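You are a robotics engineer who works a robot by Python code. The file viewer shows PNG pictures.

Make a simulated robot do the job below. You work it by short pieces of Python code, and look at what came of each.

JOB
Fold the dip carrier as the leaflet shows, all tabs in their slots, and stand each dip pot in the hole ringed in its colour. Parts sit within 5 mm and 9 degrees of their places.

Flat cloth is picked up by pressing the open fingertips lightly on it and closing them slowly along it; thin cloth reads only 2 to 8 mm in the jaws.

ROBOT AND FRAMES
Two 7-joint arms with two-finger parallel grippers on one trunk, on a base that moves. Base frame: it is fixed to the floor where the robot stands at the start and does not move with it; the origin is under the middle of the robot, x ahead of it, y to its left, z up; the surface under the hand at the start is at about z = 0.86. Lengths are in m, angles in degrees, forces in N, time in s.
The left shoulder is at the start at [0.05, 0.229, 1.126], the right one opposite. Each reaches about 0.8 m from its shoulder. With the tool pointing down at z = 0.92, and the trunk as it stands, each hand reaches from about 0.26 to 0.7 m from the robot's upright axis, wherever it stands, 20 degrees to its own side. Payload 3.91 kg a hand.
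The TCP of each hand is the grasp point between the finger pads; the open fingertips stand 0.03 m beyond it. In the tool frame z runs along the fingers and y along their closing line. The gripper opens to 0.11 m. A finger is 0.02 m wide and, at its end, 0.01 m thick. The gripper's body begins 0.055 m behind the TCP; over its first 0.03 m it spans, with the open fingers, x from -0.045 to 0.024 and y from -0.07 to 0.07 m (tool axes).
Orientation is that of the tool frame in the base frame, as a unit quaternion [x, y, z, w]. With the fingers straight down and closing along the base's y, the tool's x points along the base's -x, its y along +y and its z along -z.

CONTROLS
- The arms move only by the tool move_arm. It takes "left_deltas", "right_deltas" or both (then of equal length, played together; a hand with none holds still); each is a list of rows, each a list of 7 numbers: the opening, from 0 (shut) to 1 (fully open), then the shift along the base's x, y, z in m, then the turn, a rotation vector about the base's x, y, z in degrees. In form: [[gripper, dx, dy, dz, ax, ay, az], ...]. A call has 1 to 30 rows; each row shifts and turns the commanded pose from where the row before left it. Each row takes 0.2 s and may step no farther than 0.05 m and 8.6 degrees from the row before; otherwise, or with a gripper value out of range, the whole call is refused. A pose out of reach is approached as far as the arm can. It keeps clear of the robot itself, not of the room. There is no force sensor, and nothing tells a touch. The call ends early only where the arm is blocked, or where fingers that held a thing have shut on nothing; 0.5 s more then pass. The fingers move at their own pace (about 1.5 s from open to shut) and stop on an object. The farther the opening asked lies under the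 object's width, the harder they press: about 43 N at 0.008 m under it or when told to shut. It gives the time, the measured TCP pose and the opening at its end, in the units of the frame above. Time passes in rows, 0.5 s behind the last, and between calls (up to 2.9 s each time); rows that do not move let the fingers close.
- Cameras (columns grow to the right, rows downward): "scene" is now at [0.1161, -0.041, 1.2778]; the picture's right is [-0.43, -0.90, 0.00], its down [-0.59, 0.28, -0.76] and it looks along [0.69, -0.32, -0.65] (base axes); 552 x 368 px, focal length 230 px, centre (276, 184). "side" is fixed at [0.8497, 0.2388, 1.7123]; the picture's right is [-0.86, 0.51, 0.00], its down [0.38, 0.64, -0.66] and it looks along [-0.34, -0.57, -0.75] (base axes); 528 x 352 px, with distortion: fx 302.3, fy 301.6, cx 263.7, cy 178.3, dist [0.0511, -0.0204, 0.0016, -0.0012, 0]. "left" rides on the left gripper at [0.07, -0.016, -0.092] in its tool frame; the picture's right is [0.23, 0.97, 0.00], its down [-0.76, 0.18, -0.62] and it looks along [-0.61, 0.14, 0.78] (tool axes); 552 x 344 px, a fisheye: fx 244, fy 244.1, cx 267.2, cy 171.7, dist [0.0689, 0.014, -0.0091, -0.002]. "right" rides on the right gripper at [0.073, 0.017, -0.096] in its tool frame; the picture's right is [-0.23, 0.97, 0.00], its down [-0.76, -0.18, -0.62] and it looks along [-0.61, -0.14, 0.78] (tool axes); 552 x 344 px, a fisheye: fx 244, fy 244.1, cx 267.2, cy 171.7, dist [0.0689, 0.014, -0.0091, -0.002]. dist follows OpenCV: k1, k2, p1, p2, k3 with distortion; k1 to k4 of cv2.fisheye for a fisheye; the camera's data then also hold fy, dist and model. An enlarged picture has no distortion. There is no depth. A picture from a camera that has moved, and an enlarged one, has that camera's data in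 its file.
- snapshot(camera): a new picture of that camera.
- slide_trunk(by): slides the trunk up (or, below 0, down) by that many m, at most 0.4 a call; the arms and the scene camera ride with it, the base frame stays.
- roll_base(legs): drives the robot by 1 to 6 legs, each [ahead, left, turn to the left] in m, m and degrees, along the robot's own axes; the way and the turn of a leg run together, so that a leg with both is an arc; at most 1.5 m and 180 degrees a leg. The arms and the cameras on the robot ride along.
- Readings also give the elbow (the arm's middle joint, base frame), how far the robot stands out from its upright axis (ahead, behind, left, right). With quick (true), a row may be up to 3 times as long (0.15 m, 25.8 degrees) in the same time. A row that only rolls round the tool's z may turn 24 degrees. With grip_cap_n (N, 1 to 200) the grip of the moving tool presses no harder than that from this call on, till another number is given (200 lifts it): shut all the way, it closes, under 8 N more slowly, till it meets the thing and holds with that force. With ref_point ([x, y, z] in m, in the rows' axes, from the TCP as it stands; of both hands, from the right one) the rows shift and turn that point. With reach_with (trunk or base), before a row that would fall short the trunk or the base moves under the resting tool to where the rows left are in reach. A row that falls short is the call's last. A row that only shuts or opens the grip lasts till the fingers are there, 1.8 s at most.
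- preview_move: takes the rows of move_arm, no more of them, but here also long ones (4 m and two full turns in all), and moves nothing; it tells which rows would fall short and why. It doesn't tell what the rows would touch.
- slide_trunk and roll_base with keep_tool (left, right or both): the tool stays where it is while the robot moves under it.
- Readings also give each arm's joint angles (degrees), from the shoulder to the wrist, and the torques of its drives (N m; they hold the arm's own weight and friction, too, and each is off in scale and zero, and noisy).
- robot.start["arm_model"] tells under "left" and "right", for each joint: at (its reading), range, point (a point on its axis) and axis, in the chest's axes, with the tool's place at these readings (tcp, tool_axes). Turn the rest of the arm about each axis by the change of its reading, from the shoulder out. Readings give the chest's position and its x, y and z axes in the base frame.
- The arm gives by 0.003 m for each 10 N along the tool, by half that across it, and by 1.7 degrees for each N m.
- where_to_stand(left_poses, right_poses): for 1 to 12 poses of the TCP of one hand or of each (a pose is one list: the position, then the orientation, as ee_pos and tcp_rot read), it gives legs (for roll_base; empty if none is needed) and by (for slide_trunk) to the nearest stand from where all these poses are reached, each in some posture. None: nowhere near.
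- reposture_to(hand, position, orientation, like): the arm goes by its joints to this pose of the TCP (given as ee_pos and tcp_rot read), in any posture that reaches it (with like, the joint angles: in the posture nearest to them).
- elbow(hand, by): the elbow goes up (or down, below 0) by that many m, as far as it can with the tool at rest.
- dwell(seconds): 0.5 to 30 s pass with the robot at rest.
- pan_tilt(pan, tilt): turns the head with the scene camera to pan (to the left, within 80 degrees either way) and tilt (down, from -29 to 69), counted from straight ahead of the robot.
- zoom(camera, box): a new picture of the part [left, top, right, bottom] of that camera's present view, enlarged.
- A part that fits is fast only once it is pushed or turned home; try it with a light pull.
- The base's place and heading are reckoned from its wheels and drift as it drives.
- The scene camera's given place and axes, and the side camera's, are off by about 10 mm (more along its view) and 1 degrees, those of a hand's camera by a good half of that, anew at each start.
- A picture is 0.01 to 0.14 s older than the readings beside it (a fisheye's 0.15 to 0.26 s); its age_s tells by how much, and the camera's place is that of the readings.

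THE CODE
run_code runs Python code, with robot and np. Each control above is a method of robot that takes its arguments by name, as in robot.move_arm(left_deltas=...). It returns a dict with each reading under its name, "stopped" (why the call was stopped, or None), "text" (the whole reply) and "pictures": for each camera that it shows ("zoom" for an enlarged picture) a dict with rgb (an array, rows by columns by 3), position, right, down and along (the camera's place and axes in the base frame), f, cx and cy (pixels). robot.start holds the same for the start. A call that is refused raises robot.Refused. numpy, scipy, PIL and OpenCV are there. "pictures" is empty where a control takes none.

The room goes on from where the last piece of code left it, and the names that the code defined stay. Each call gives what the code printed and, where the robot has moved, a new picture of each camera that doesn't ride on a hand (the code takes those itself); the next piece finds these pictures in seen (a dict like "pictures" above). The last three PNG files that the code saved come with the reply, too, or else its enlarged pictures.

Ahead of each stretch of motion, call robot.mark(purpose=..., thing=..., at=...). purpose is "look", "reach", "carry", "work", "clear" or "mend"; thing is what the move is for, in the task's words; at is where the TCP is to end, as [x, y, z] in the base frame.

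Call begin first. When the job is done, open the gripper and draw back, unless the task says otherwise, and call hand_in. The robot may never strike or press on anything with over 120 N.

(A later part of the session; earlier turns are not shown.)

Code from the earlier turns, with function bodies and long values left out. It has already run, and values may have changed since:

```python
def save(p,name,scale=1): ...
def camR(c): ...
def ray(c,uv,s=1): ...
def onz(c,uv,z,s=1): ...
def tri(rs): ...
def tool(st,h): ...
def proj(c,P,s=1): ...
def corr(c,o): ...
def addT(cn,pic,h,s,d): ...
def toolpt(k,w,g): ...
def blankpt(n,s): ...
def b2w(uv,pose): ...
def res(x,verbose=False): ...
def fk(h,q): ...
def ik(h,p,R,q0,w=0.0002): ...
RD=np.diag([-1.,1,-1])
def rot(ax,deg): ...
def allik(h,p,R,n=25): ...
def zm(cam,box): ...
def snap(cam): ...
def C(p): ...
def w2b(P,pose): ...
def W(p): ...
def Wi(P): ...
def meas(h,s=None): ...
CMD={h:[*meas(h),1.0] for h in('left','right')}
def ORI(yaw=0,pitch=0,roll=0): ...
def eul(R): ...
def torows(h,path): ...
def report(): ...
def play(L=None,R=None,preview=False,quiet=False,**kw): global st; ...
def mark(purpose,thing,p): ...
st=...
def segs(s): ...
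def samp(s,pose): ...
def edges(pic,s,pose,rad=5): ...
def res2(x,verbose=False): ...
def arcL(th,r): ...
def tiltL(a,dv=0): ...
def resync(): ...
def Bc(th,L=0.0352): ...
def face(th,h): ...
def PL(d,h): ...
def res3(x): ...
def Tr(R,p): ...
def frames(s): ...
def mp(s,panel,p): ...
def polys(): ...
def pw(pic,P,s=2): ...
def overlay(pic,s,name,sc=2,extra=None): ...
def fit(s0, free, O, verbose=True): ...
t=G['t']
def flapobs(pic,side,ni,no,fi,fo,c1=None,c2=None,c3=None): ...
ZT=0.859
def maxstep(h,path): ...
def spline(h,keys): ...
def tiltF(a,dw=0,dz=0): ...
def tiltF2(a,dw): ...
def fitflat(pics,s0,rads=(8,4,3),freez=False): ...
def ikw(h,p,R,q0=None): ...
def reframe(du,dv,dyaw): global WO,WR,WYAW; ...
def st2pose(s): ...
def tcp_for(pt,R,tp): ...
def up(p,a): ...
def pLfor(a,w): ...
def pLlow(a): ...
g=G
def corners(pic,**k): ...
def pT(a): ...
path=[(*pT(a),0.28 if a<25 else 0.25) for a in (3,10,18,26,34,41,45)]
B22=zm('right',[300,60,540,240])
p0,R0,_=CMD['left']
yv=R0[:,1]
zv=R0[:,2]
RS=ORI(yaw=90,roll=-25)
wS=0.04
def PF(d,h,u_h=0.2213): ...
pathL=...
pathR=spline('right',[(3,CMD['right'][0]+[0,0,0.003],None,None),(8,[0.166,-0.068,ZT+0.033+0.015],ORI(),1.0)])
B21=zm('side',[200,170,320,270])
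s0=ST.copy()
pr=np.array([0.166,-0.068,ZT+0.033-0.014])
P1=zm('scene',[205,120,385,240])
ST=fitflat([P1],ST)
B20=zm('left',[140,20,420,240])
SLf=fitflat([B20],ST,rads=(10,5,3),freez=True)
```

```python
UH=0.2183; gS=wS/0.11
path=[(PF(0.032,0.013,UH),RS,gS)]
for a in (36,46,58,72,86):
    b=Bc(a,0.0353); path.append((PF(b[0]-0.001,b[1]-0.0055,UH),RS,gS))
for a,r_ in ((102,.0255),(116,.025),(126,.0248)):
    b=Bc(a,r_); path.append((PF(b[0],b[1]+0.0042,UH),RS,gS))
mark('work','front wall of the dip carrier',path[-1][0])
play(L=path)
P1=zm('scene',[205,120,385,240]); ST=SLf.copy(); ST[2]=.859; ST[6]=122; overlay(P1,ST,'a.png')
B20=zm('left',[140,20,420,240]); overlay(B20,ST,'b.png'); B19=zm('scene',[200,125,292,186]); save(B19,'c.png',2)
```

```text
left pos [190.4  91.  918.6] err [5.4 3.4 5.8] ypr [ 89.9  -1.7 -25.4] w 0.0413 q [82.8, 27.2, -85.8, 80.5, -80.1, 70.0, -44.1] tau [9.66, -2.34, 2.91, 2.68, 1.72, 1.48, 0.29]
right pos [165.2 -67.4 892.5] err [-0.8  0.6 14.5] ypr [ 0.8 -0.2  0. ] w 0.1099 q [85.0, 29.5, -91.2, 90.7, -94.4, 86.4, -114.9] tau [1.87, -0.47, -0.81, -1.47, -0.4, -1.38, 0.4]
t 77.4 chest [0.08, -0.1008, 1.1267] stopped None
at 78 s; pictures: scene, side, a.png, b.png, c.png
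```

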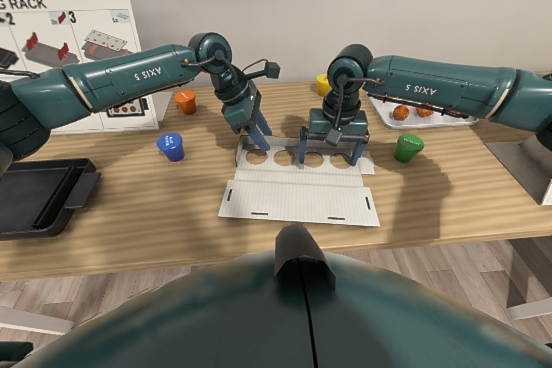

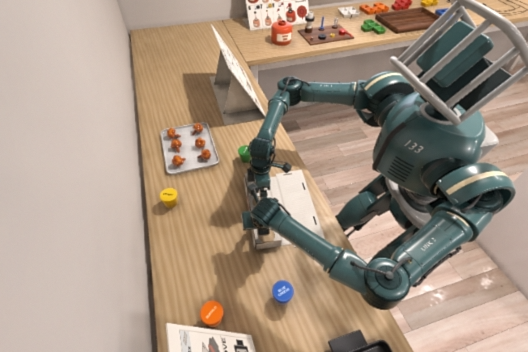

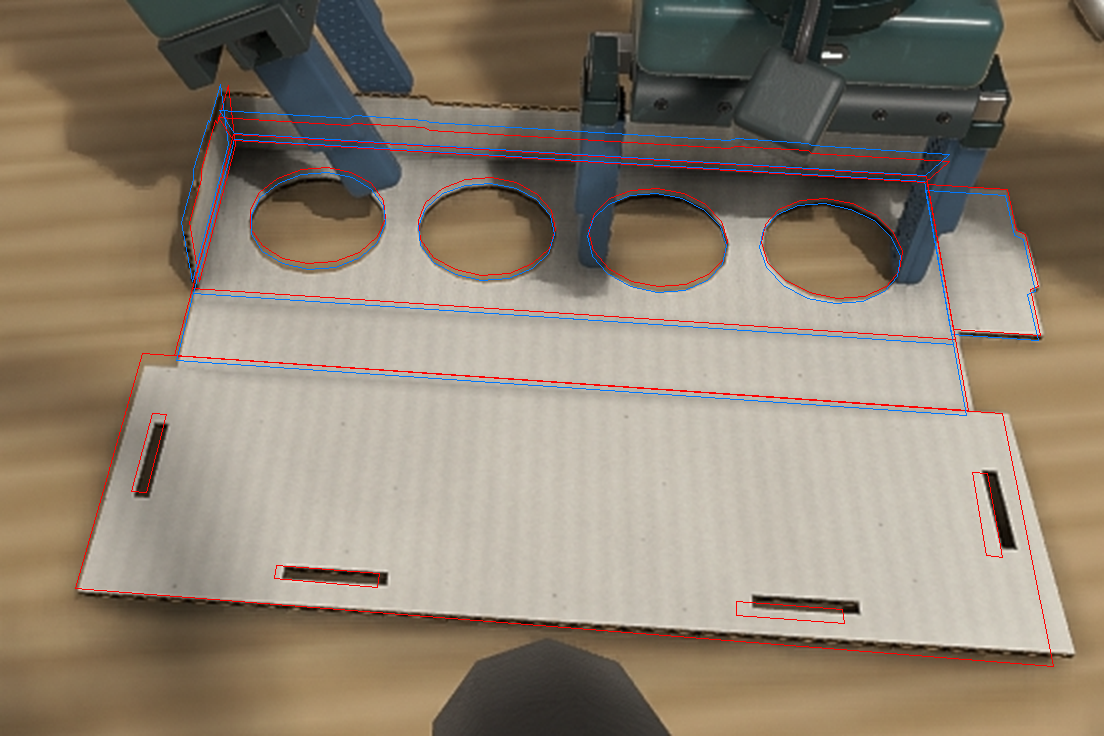

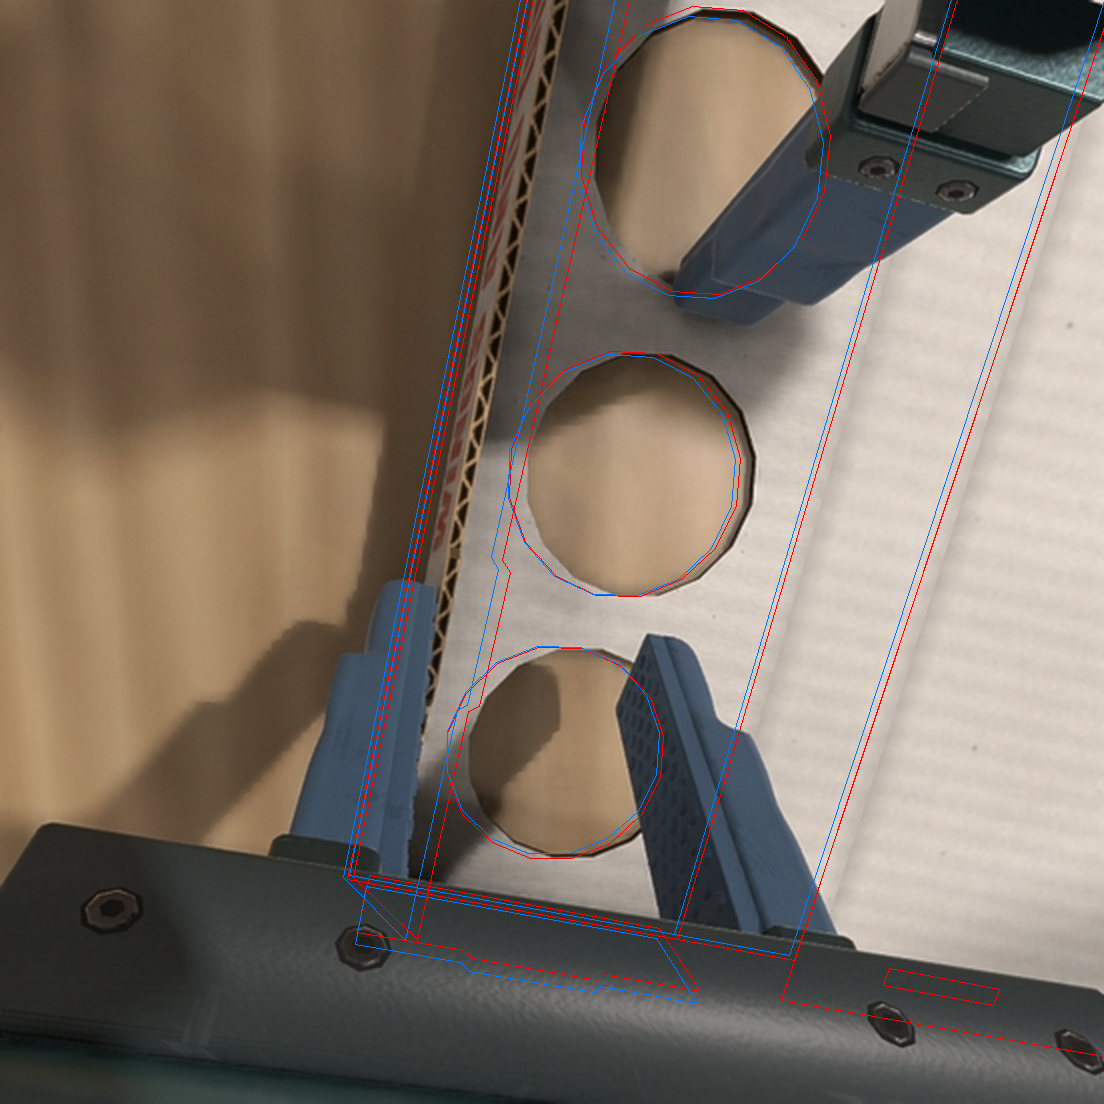

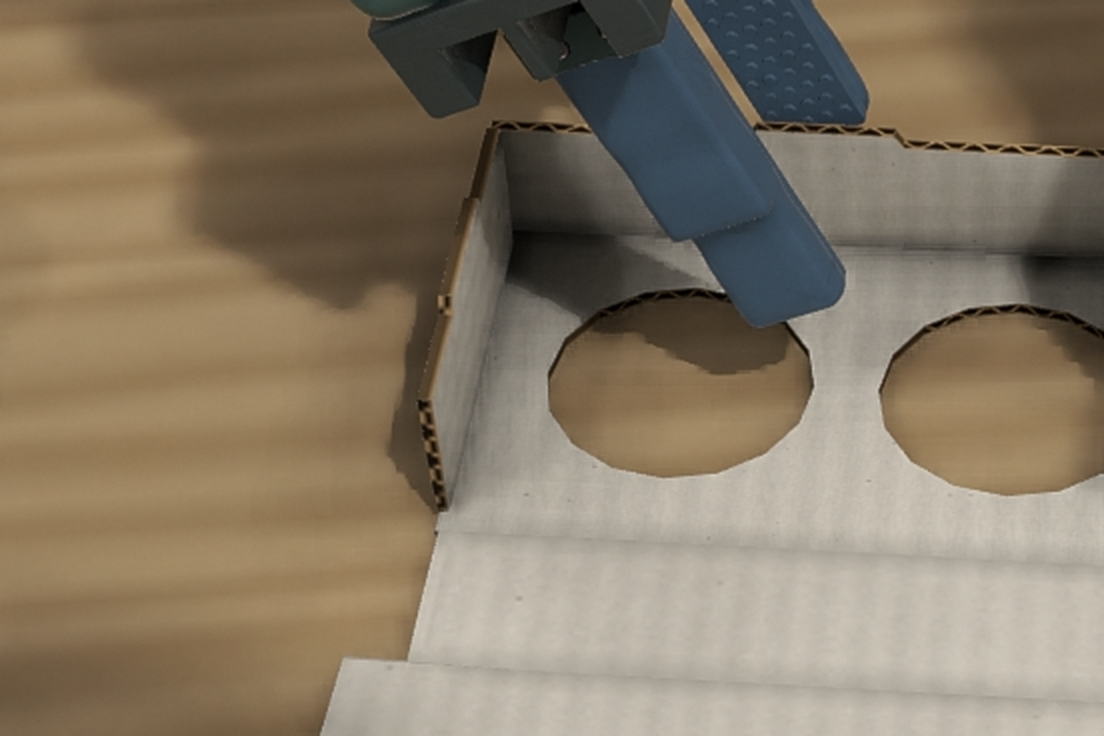

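```python
SLf=fitflat([B20],ST+np.array([-.002,-.004,0,1.2,0,0,0,0,0,0,0]),rads=(10,5,3),freez=True)
P2=zm('right',[120,40,440,220]); SR=fitflat([P2],SLf,rads=(10,5,3),freez=True)
mark('clear','front wall of the dip carrier',PF(0.018,0.046,UH))
dv=SR[1]+np.radians(SR[3])*0.177; duL=SR[0]-np.radians(SR[3])*0.1
ph=tcp_for([0.1765+duL,0.098+dv,ZT+0.003+0.0042],RS,[0,0,0.03])
pathL=spline('left',[(3,PF(0.012,0.031,UH),None,None),(2,PF(0.017,0.047,UH),None,None),(3,ph+[0,0,0.03],None,0.54),(3,ph+[0,0,0.006],None,None)])
pr=np.array([0.1772+SR[0]+np.radians(SR[3])*0.153,-0.153+dv,ZT+0.03])
pathR=[tuple(CMD['right'])]*4+spline('right',[(3,CMD['right'][0]+[0,-0.003,0.026],None,0.6),(5,pr+[0,0,0.012],ORI(yaw=SR[3]),None)])
mark('reach','right end flap of the dip carrier',pr)
play(L=pathL,R=pathR)
P2=zm('right',[120,40,440,220]); SR=fitflat([P2],SR,rads=(10,5,3),freez=True); SR[6]=48; overlay(P2,SR,'a.png')
B20=zm('left',[140,20,420,240]); SLf=fitflat([B20],SR,rads=(10,5,3),freez=True); overlay(B20,SLf,'b.png')
B19=zm('scene',[200,125,292,186]); save(B19,'c.png',2)
```

```text
flat fit [ -5.9  -2.5 858.3] 0.95 29 0.05
flat fit [ -6.4  -3.1 859.5] 1.11 54 0.3
left pos [168.7 110.3 898.2] err [ 0.6 -0.7 -1.2] ypr [ 90.   -0.3 -25.3] w 0.059 q [80.5, 32.3, -86.0, 86.2, -80.9, 69.4, -44.2] tau [14.66, 0.23, 6.91, -0.14, 0.3, -0.24, 0.18]
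right pos [ 172.1 -152.7  899.1] err [-1.7 -0.  -1.9] ypr [1.3 0.  0.1] w 0.066 q [86.6, 42.5, -91.8, 95.3, -92.8, 86.0, -123.8] tau [12.0, -0.38, 6.45, -0.25, 0.09, 0.1, -0.06]
t 80.9 chest [0.0821, -0.1008, 1.1256] stopped None
flat fit [ -5.4  -4.6 858. ] 0.95 47 0.14
flat fit [ -7.   -1.4 859.3] 0.82 33 0.11
at 81 s; pictures: scene, side, a.png, b.png, c.png
```

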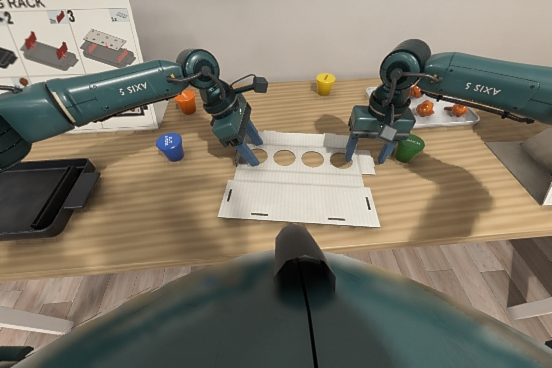

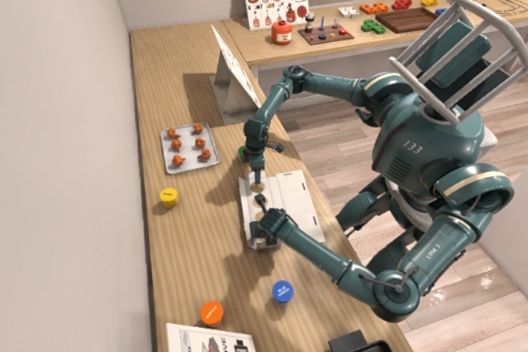

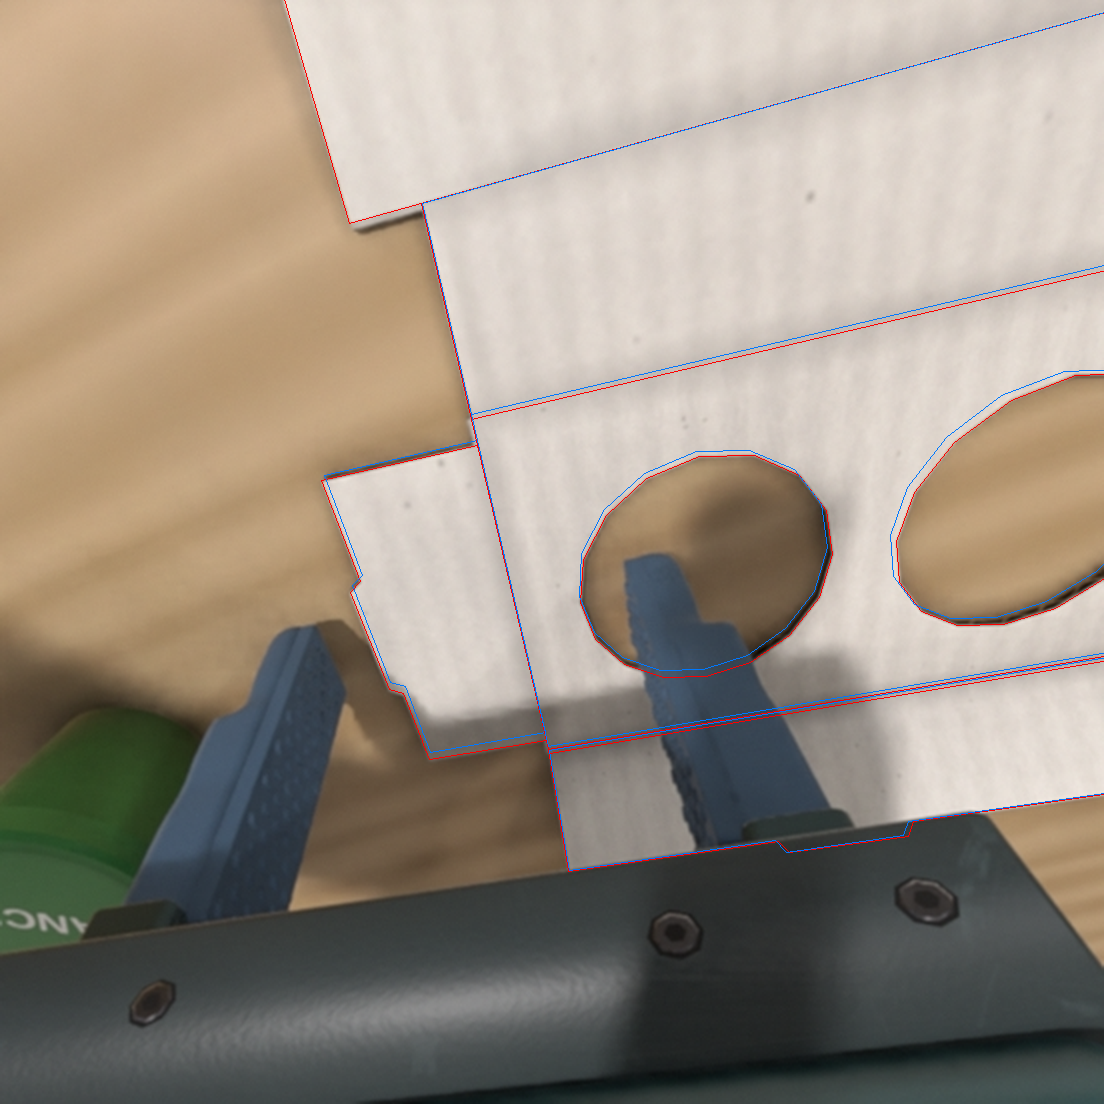

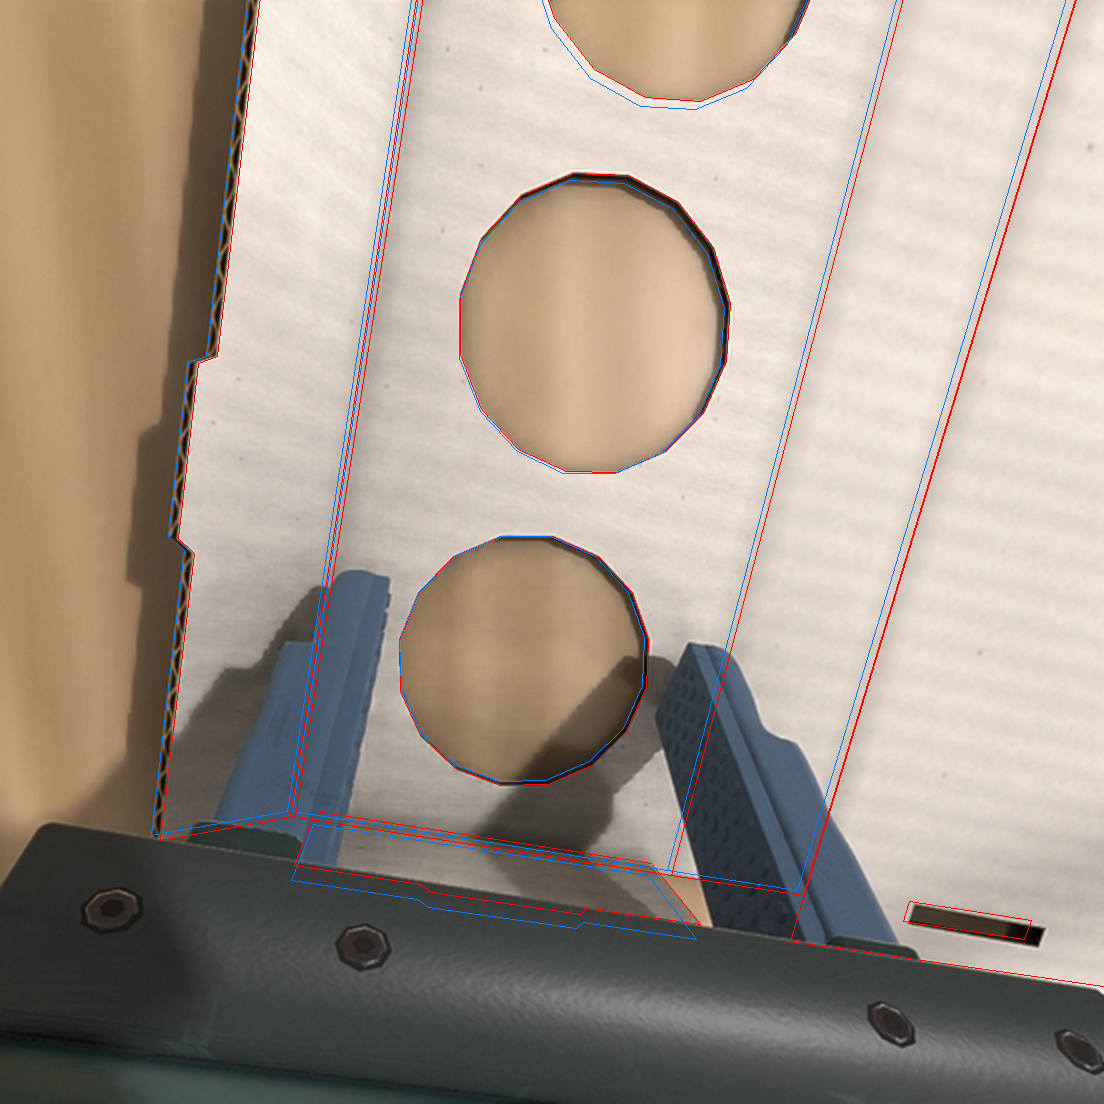

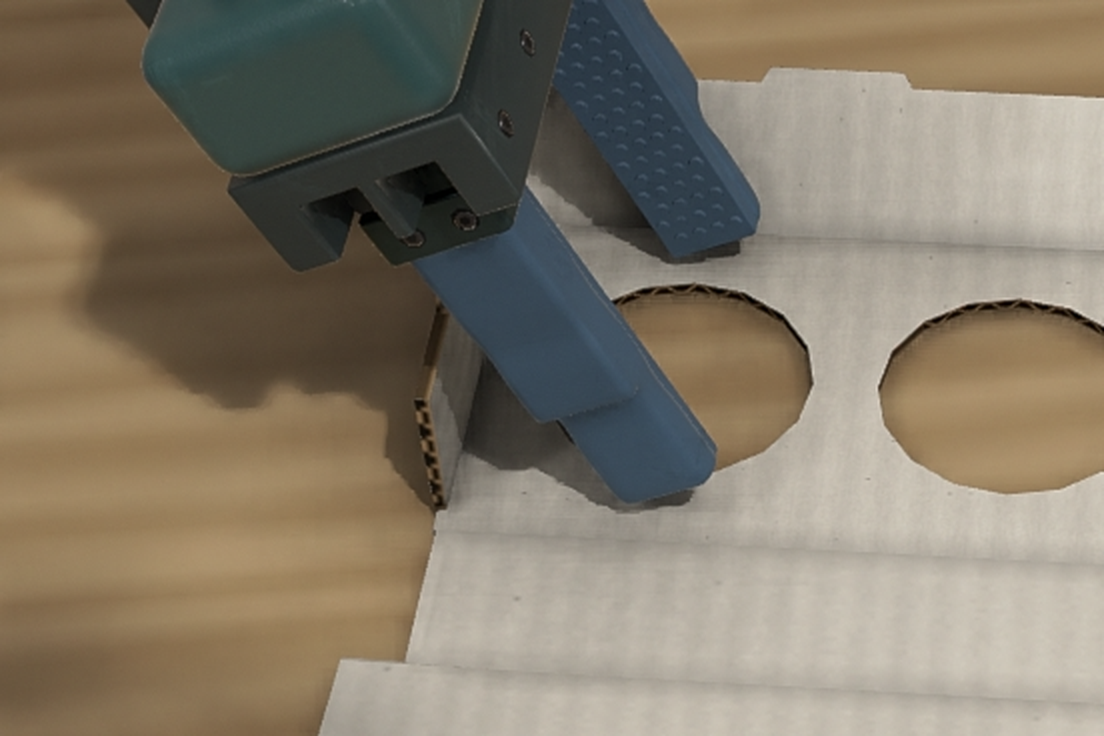

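```python
reframe(-0.006,-0.0037,0.95); ST=np.array([0,0,.859,0,0,0,48,91,0,0,0])
pr=np.array([0.1785,-0.1530,ZT+0.03-0.0012])
mark('reach','right end flap of the dip carrier',pr)
ph=CMD['left'][0]-[0,0,0.006]
play(R=spline('right',[(3,pr,ORI(),None)])+[(pr,ORI(),0.38)],grip_cap_n=22)
if 0.047<st['right_grip_width']<0.055:
    piv=np.array([0.1785,-0.1175,ZT-0.001])
    def tiltR(a,dw): return piv+rot('x',-a)@(pr-piv+[0,dw/2,0])+[0,-0.009*(1-np.cos(np.radians(a))),0]
    path=[(tiltR(a,dw),ORI(roll=-a),0.36) for a,dw in ((4,0),(12,.0005),(20,.0015),(28,.003),(34,.0045))]
    mark('work','right end flap of the dip carrier',path[-1][0])
    try: play(R=path)
    except RuntimeError: resync()
P2=zm('right',[160,60,380,220]); save(P2,'a.png',2); P3=zm('scene',[305,130,397,191]); save(P3,'b.png',2)
```

```text
left pos [176.  111.3 898.3] err [-0.  -0.5 -1.1] ypr [ 89.1   0.1 -25.3] w 0.059 q [80.5, 32.3, -86.1, 86.3, -80.9, 69.4, -44.1] tau [14.67, -0.05, 6.98, -0.38, 0.35, -0.16, 0.15]
right pos [ 177.1 -153.5  889. ] err [-1.4 -0.5  1.2] ypr [-0.  -0.2 -0.1] w 0.0506 q [85.6, 42.1, -92.2, 94.3, -93.6, 85.1, -124.0] tau [9.26, -0.23, 4.5, -0.48, -0.08, -0.07, -0.05]
t 82.9 chest [0.0817, -0.1005, 1.1256] stopped None
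left pos [176.  111.4 898.7] err [ 0.  -0.4 -0.7] ypr [ 89.1   0.1 -25.3] w 0.059 q [80.7, 32.3, -86.3, 86.3, -80.7, 69.3, -44.1] tau [13.82, 0.16, 6.83, -0.22, 0.29, -0.22, 0.18]
right pos [ 178.3 -128.9  904.1] err [-0.2  1.   2.8] ypr [ -0.1  -0.  -33.8] w 0.0475 q [95.1, 19.5, -109.1, 83.7, -96.5, 104.3, -113.5] tau [10.76, 1.05, 3.69, -1.5, -0.04, 0.39, -0.12]
t 84.5 chest [0.0818, -0.1004, 1.1255] stopped None
at 85 s; pictures: scene, side, a.png, b.png
```

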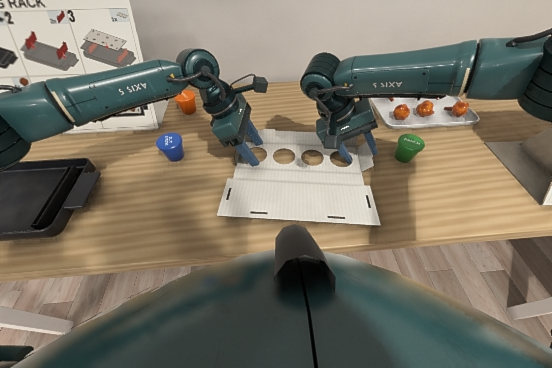

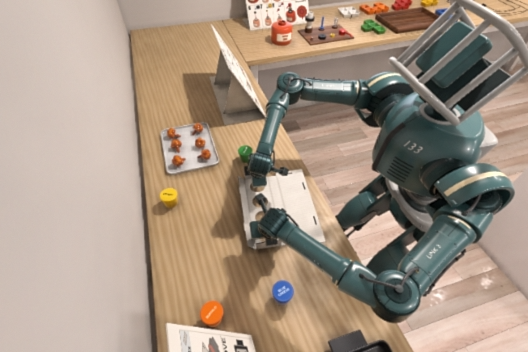

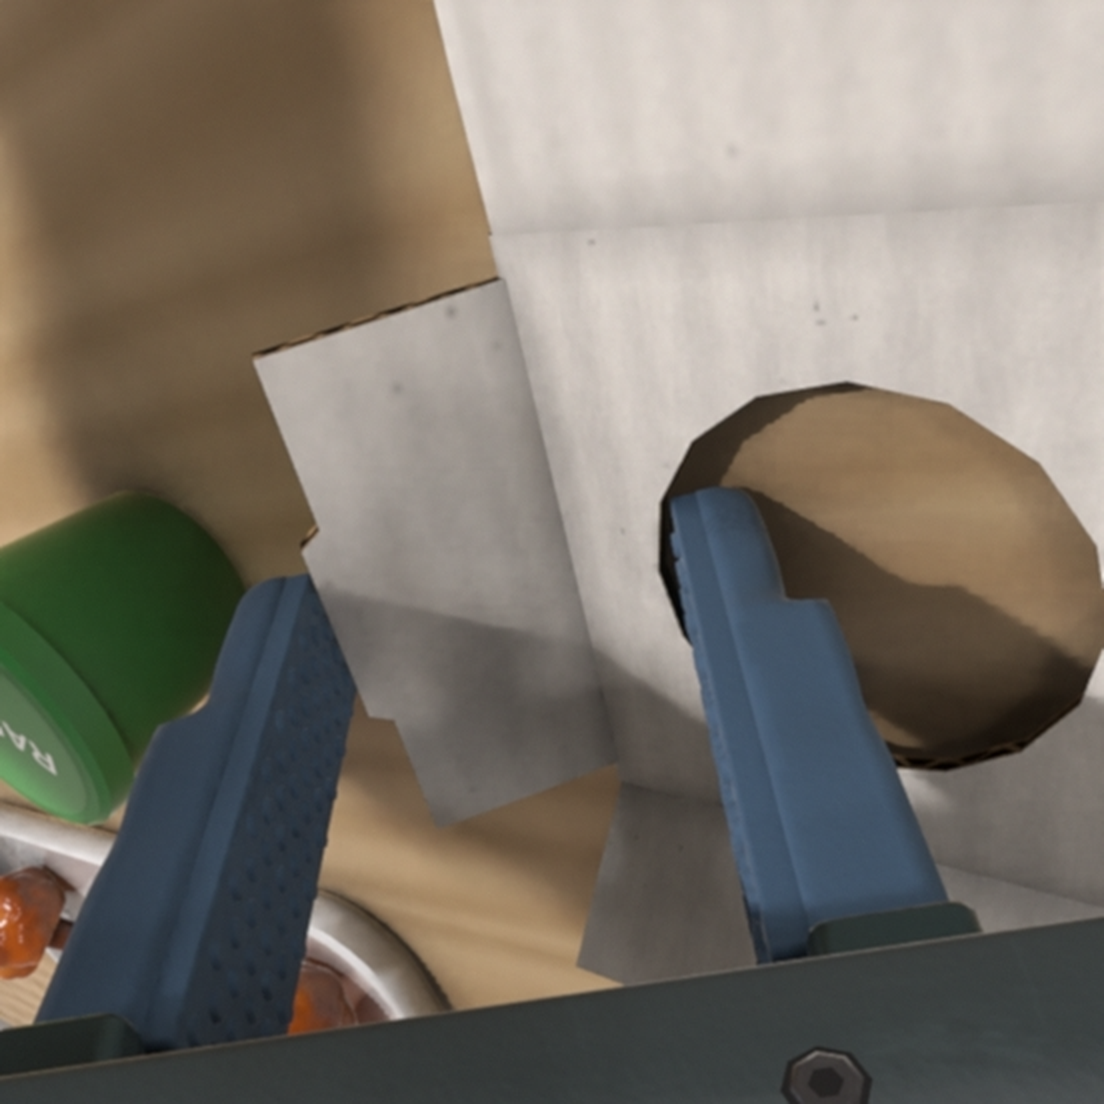

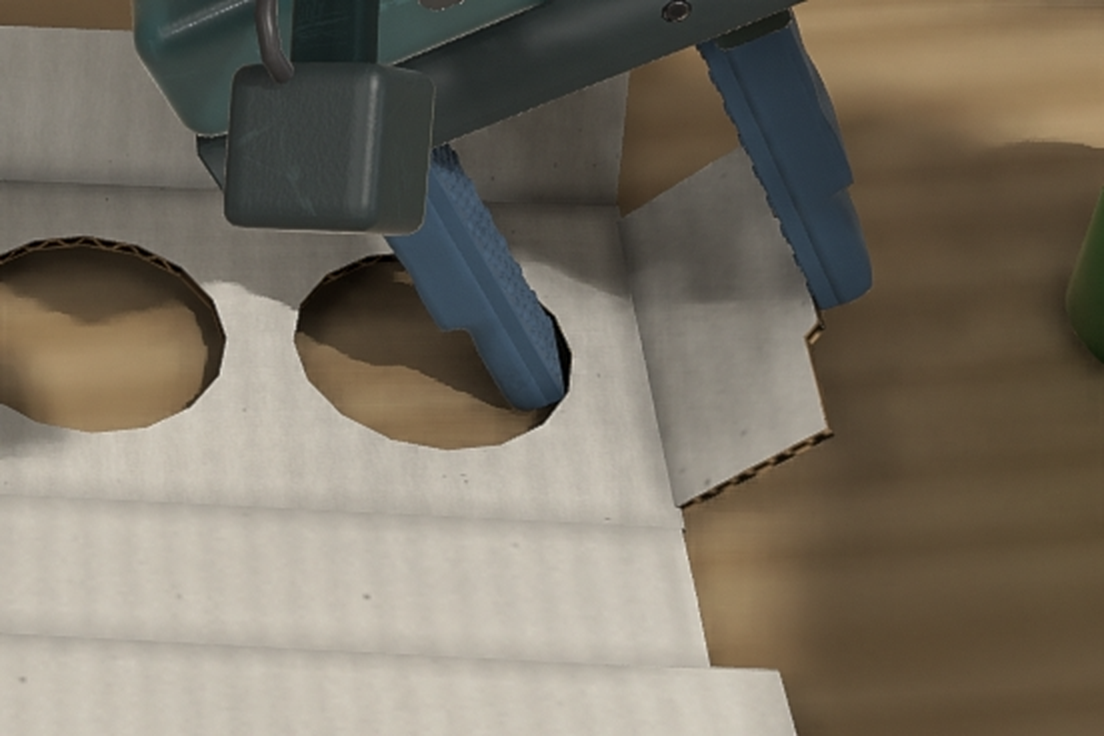

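```python
VH=-0.1437
def PR(d,h): return np.array([0.1785,VH-d+0.035,ZT+h+0.03])
mark('reach','right end flap of the dip carrier',PR(0.039,0.003))
pathR=spline('right',[(2,CMD['right'][0]+[0,-0.004,0.006],ORI(roll=-29),0.636),(4,PR(0.042,0.016),ORI(roll=-4),None),(3,PR(0.039,0.003),ORI(),None)])
pathL=[tuple(CMD['left'])]*3+spline('left',[(5,ph-[0,0,0.010],None,None)])
play(R=pathR,L=pathL,grip_cap_n=200)
P2=zm('right',[120,40,440,220]); SR=fitflat([P2],ST,rads=(10,5,3),freez=True); SR[8]=22; overlay(P2,SR,'a.png'); P3=zm('scene',[305,130,397,191]); overlay(P3,SR,'b.png')
```

```text
left pos [176.7 111.7 894.5] err [ 0.7 -0.  11.1] ypr [ 89.    0.1 -25.8] w 0.0597 q [79.8, 32.3, -86.1, 85.9, -80.7, 68.6, -44.9] tau [5.93, 0.25, -0.29, -1.2, -1.0, 0.58, 0.07]
right pos [ 177.9 -148.9  890.5] err [-0.6 -1.2 -1.5] ypr [0.1 0.1 0.3] w 0.0704 q [92.3, 40.7, -101.3, 93.8, -88.7, 80.1, -123.7] tau [11.77, -0.52, 6.46, -0.84, 0.1, 0.09, -0.07]
t 87.2 chest [0.0809, -0.1003, 1.1258] stopped None
flat fit [  1.5   1.4 858.7] 0.06 33 0.15
at 87 s; pictures: scene, side, a.png, b.png
```

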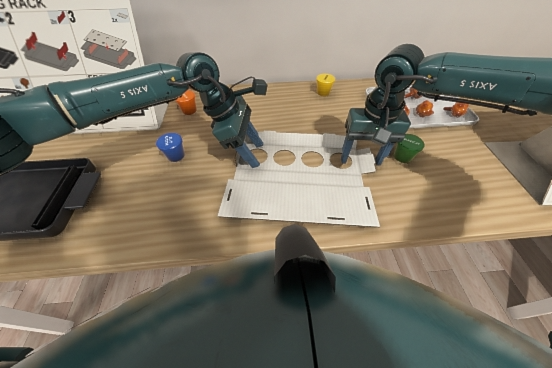

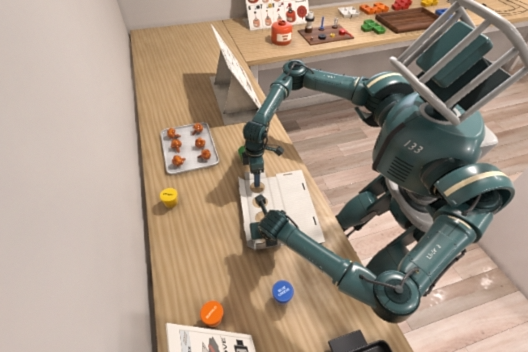

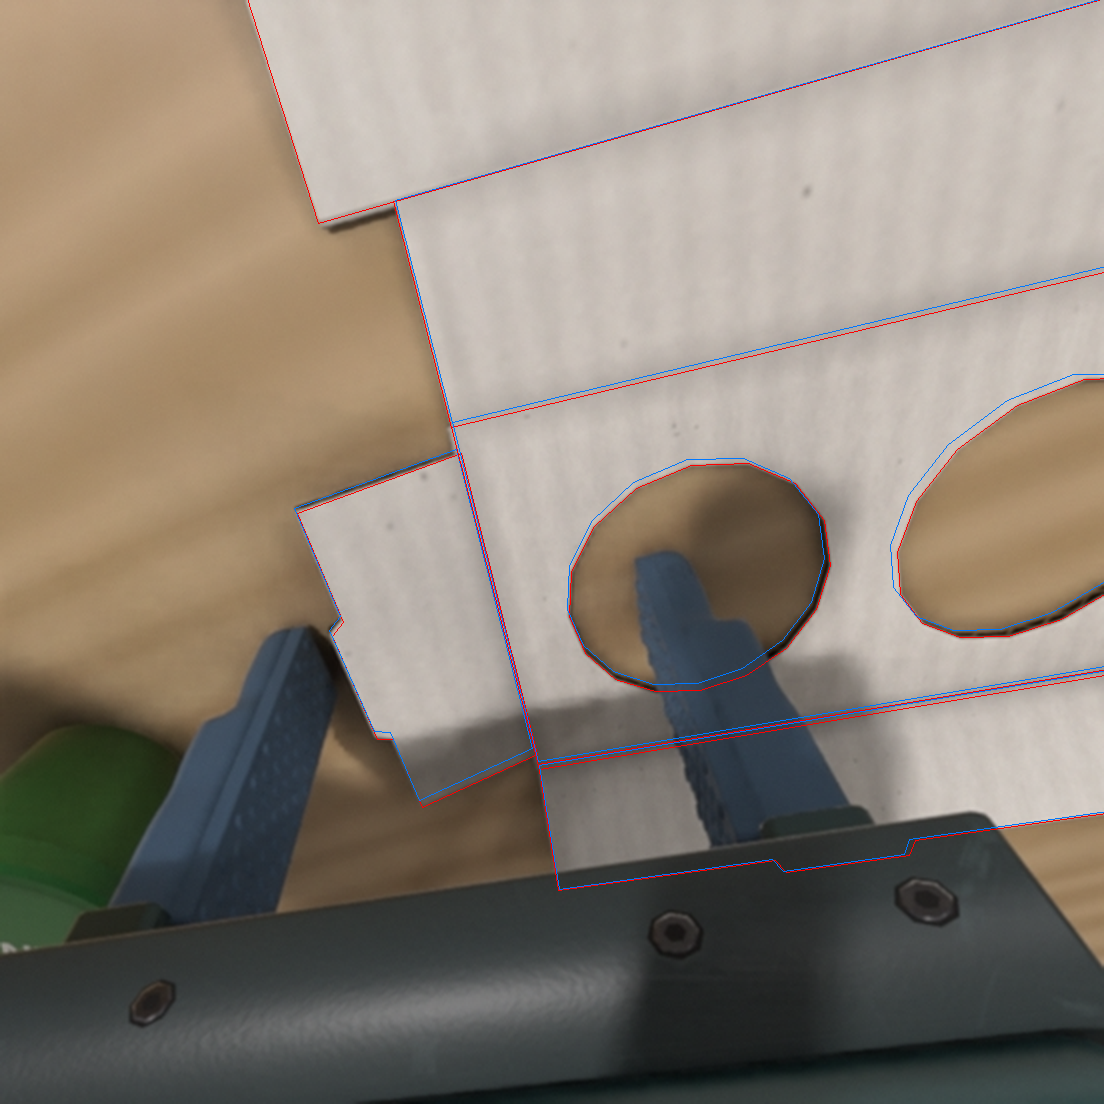

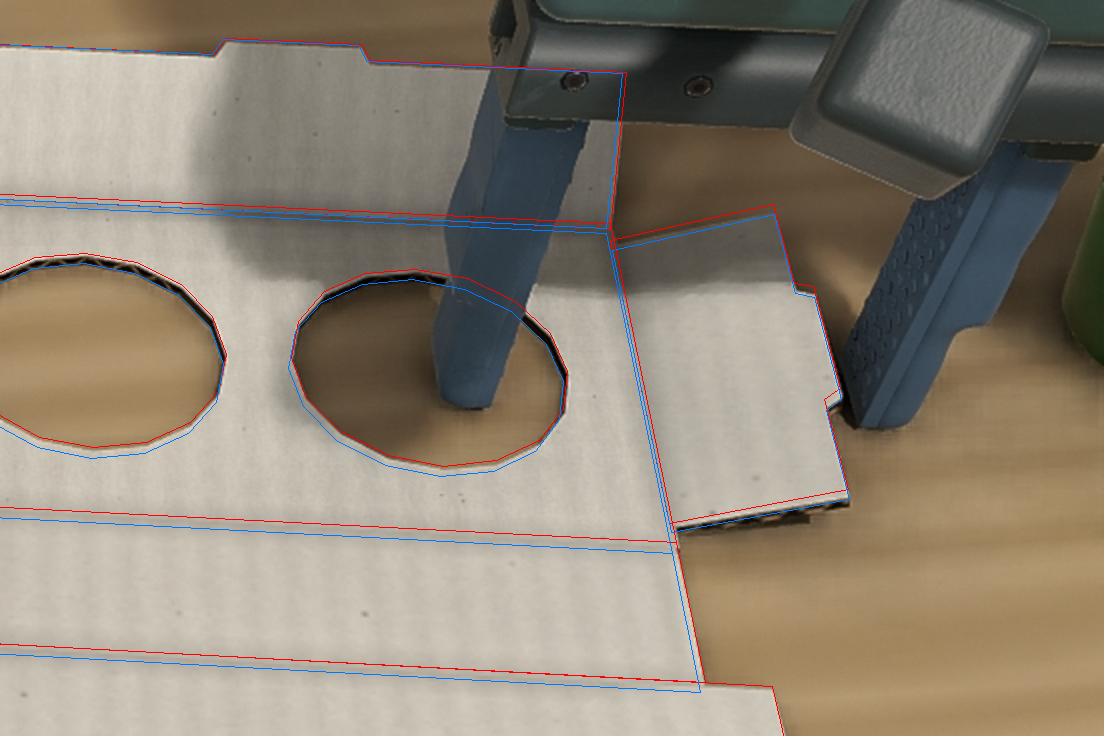

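```python
VH=-0.1418
path=[(PR(0.033,0.0055),RD,0.636)]
for a in (25,35,47,60):
    b=Bc(a); path.append((PR(b[0]-0.002,b[1]-0.007),RD,0.636))
path+=[(PR(0.008,0.0245),RD,0.636)]+[(PR(*Bc(a,r_)),RD,0.636) for a,r_ in ((98,.024),(120,.0245),(142,.025),(162,.025),(175,.0245))]+[(PR(-0.024,0.0025),RD,0.636),(PR(-0.024,0.0018),RD,0.636)]
mark('work','right end flap of the dip carrier',path[-1][0])
play(R=path)
P4=zm('scene',[305,130,397,191]); save(P4,'a.png',2)
path=[(PR(*Bc(a,r_)),RD,0.636) for a,r_ in ((160,.025),(130,.0255),(98,.0255))]+[(PR(0.010,0.028),RD,0.636),(PR(0.014,0.040),RD,0.636)]
mark('clear','right end flap of the dip carrier',path[-1][0])
play(R=path)
P2=zm('right',[140,50,360,220]); save(P2,'b.png',2); P3=zm('scene',[305,125,397,186]); save(P3,'c.png',2)
```

```text
left pos [176.7 111.7 894.5] err [ 0.7 -0.  11.1] ypr [ 89.    0.1 -25.8] w 0.0597 q [79.8, 32.3, -86.2, 85.7, -80.7, 68.5, -45.0] tau [6.11, -0.1, -0.07, -0.87, -0.77, 0.84, 0.02]
right pos [178.2 -83.2 895.5] err [-0.3 -0.4  4.7] ypr [ 0.2  0.  -0.5] w 0.0705 q [91.8, 30.7, -100.0, 89.8, -88.6, 81.3, -117.6] tau [8.91, -1.18, 3.63, -0.97, 0.12, -0.61, 0.0]
t 90.0 chest [0.0804, -0.0985, 1.1248] stopped None
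left pos [176.7 111.7 894.5] err [ 0.7 -0.  11.1] ypr [ 89.    0.1 -25.8] w 0.0597 q [79.8, 32.3, -86.1, 85.9, -80.7, 68.6, -44.8] tau [6.29, 0.29, -0.19, -1.07, -0.96, 0.61, 0.07]
right pos [ 179.5 -120.3  930.7] err [1.  0.5 1.7] ypr [0.2 0.  0.1] w 0.0703 q [94.9, 37.3, -98.0, 93.2, -86.2, 84.6, -121.1] tau [12.79, 0.02, 6.65, -1.19, 0.19, 0.18, -0.1]
t 91.5 chest [0.0797, -0.0999, 1.1256] stopped None
at 91 s; pictures: scene, side, a.png, b.png, c.png
```

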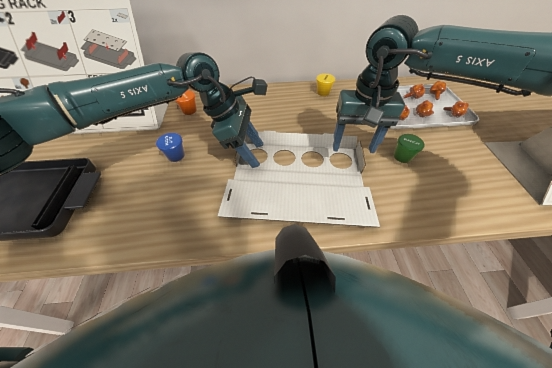

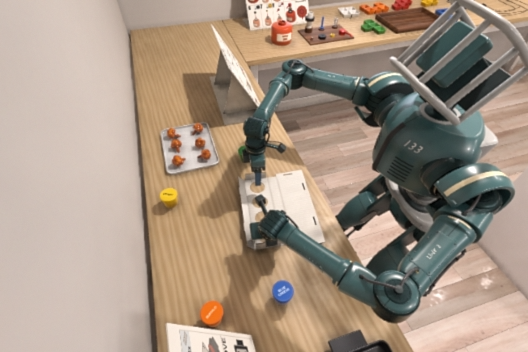

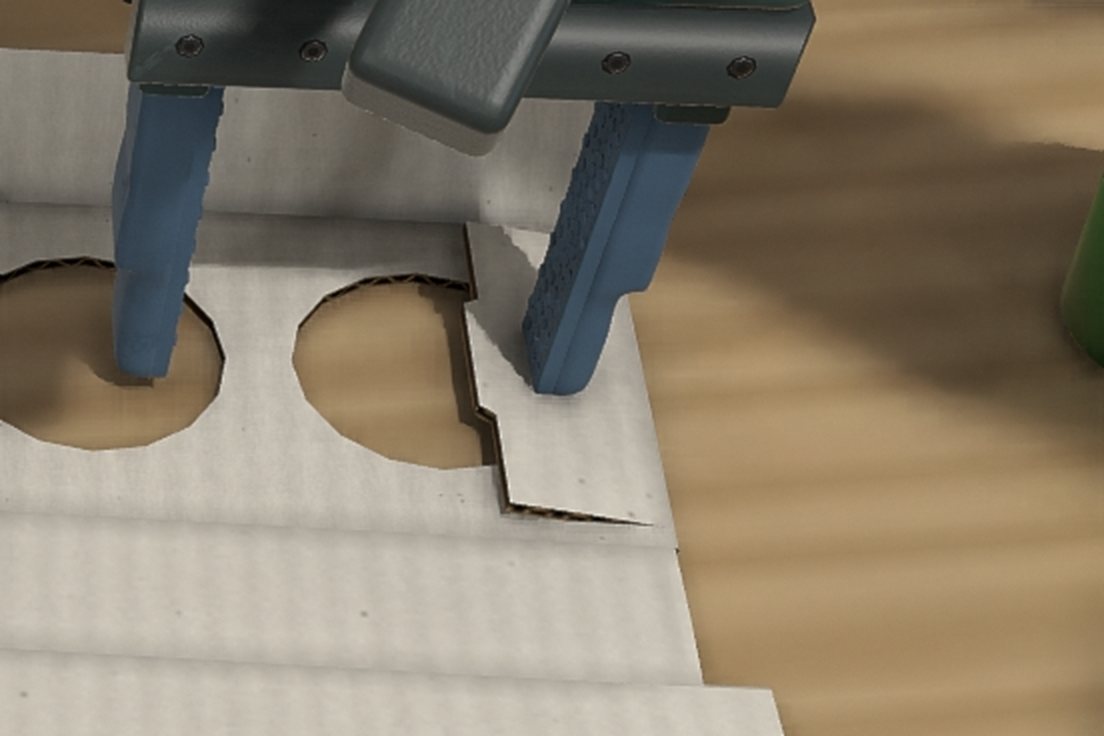

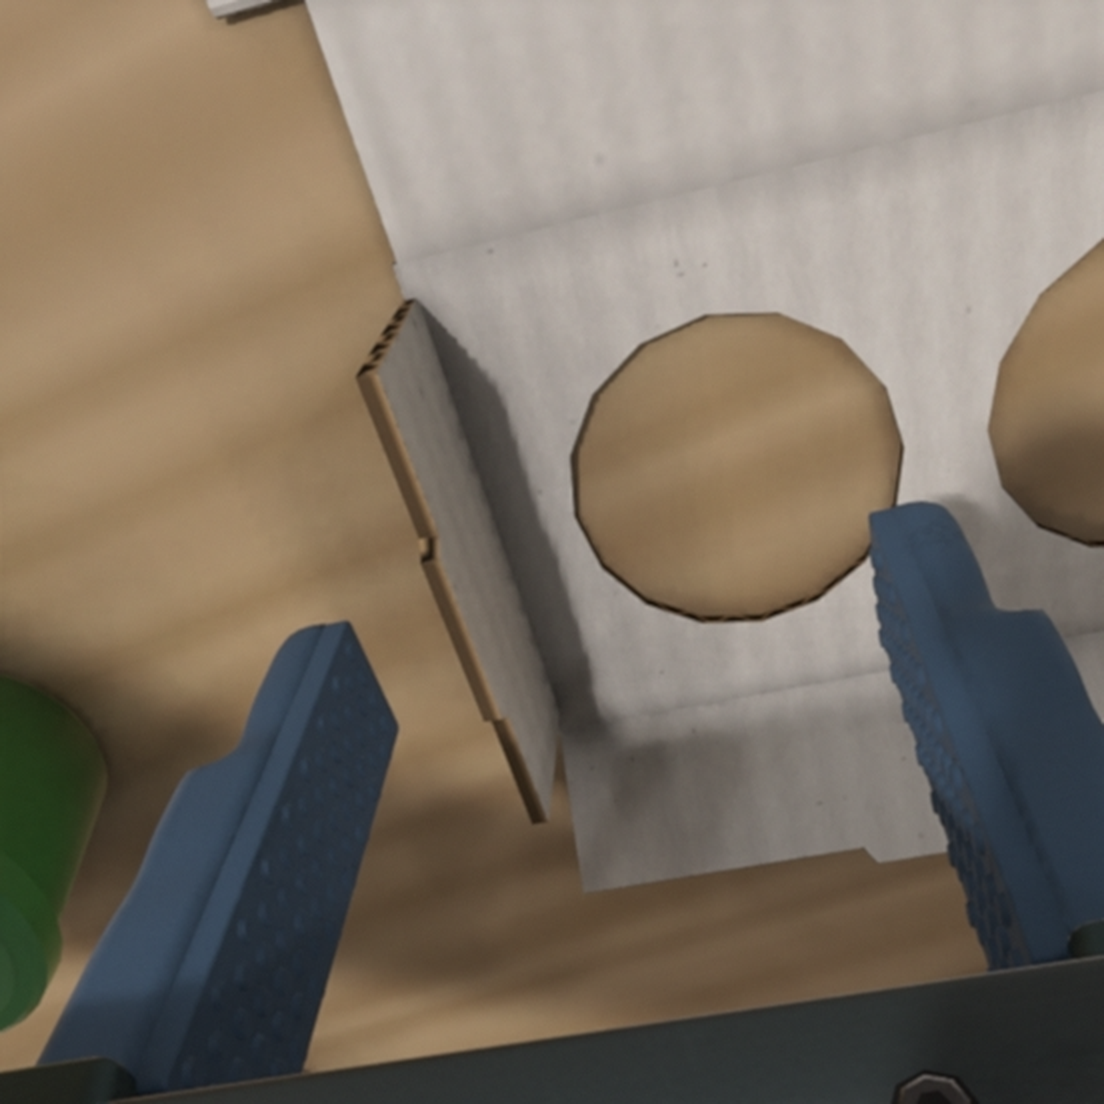

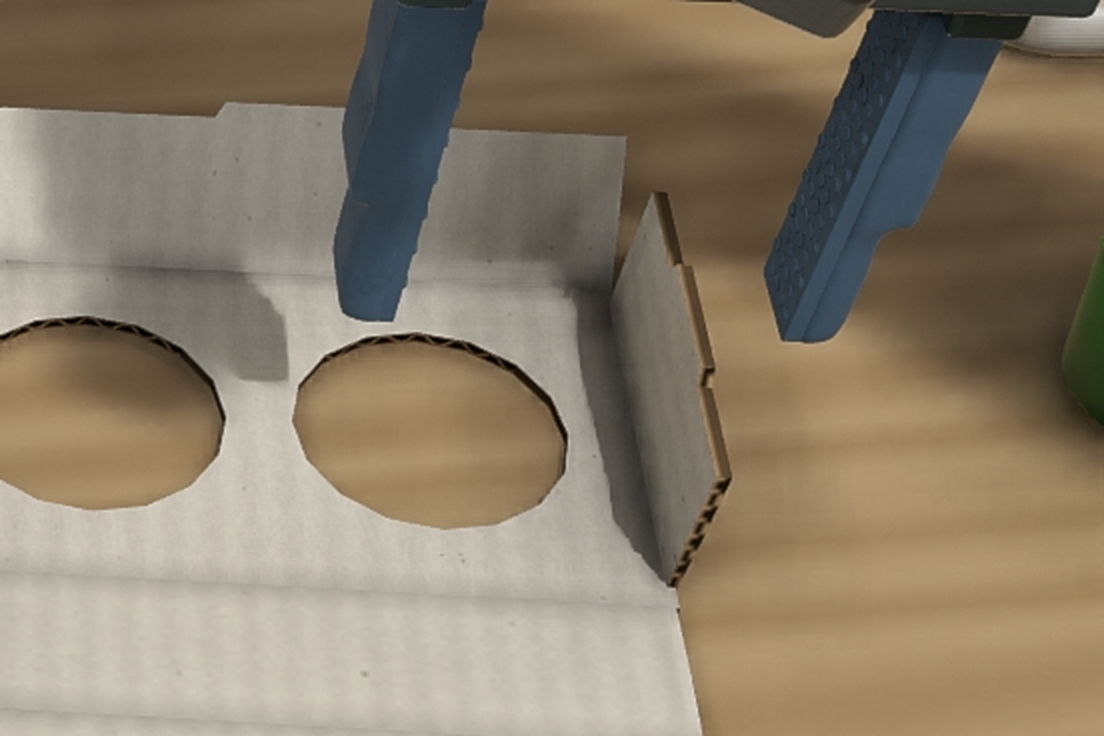

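```python
ST[8]=88
s=fitflat([P2],SR,rads=(8,4,3),freez=True); s[8]=88
s=fit(s,[8],corners(P2,RNi=(376,371),RNo=(357,375),RFi=(548,821),RFo=(532,824))); overlay(P2,s,'a.png')
fit(ST,[0,1,8],flapobs(P3,'R',(717,477),(731,477),(653,192),(666,192),None,(679,608),None)+[(P3,'top',(g['uc'],-.1019+g['r'],t),(293,417)),(P3,'top',(g['uc'],-.1019-g['r'],t),(568,436))])
fit(ST+np.eye(11)[8]*80,[0,1,8],flapobs(P4,'R',(503,511),(510,502),(462,229),(468,222),None,(679,548),None)+[(P4,'top',(g['uc'],-.1019+g['r'],t),(293,357))])
fit(ST,[0,1,7],[(B19,'L',(g['f1'],g['hf'],t),(428,399)),(B19,'L',(g['f1'],g['hf'],0),(415,399)),(B19,'top',(g['ut'],.1445,t),(434,531)),(B19,'top',(g['uc'],.1019-g['r'],t),(813,381))])
D1=zm('side',[222,205,310,264]); s=fitflat([D1],ST,rads=(8,4,3)); overlay(D1,s,'b.png')
D2=zm('side',[222,150,310,209]); save(D2,'c.png',2)
```

```text
flat fit [ -0.5   0.2 858.5] 0.0 25 0.08
state [ -0.5   0.2 858.5] [ 0.   0.   0.  48.  91.  89.5  0.   0. ] res [ 1. -1. -2. -0.  1.  0.  0.  0.]
state [  0.4   1.6 859. ] [ 0.   0.   0.  48.  91.  89.1  0.   0. ] res [-1. -0.  2.  1. -2. -2.  0. -1.  1. -1. -1.  4.  0. -1.]
state [  0.9   1.5 859. ] [  0.    0.    0.   48.   91.  172.5   0.    0. ] res [ 2.  1.  1. -0. -1.  1. -2. -2.  0. -3. -1.  3.]
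state [  0.1   1.4 859. ] [ 0.   0.   0.  48.  91.1 88.   0.   0. ] res [ 1.  0. -2. -1. -1. -3.  1.  3.]
flat fit [  0.8   2.4 859. ] 0.04 10 0.09
at 91 s; pictures: a.png, b.png, c.png
```

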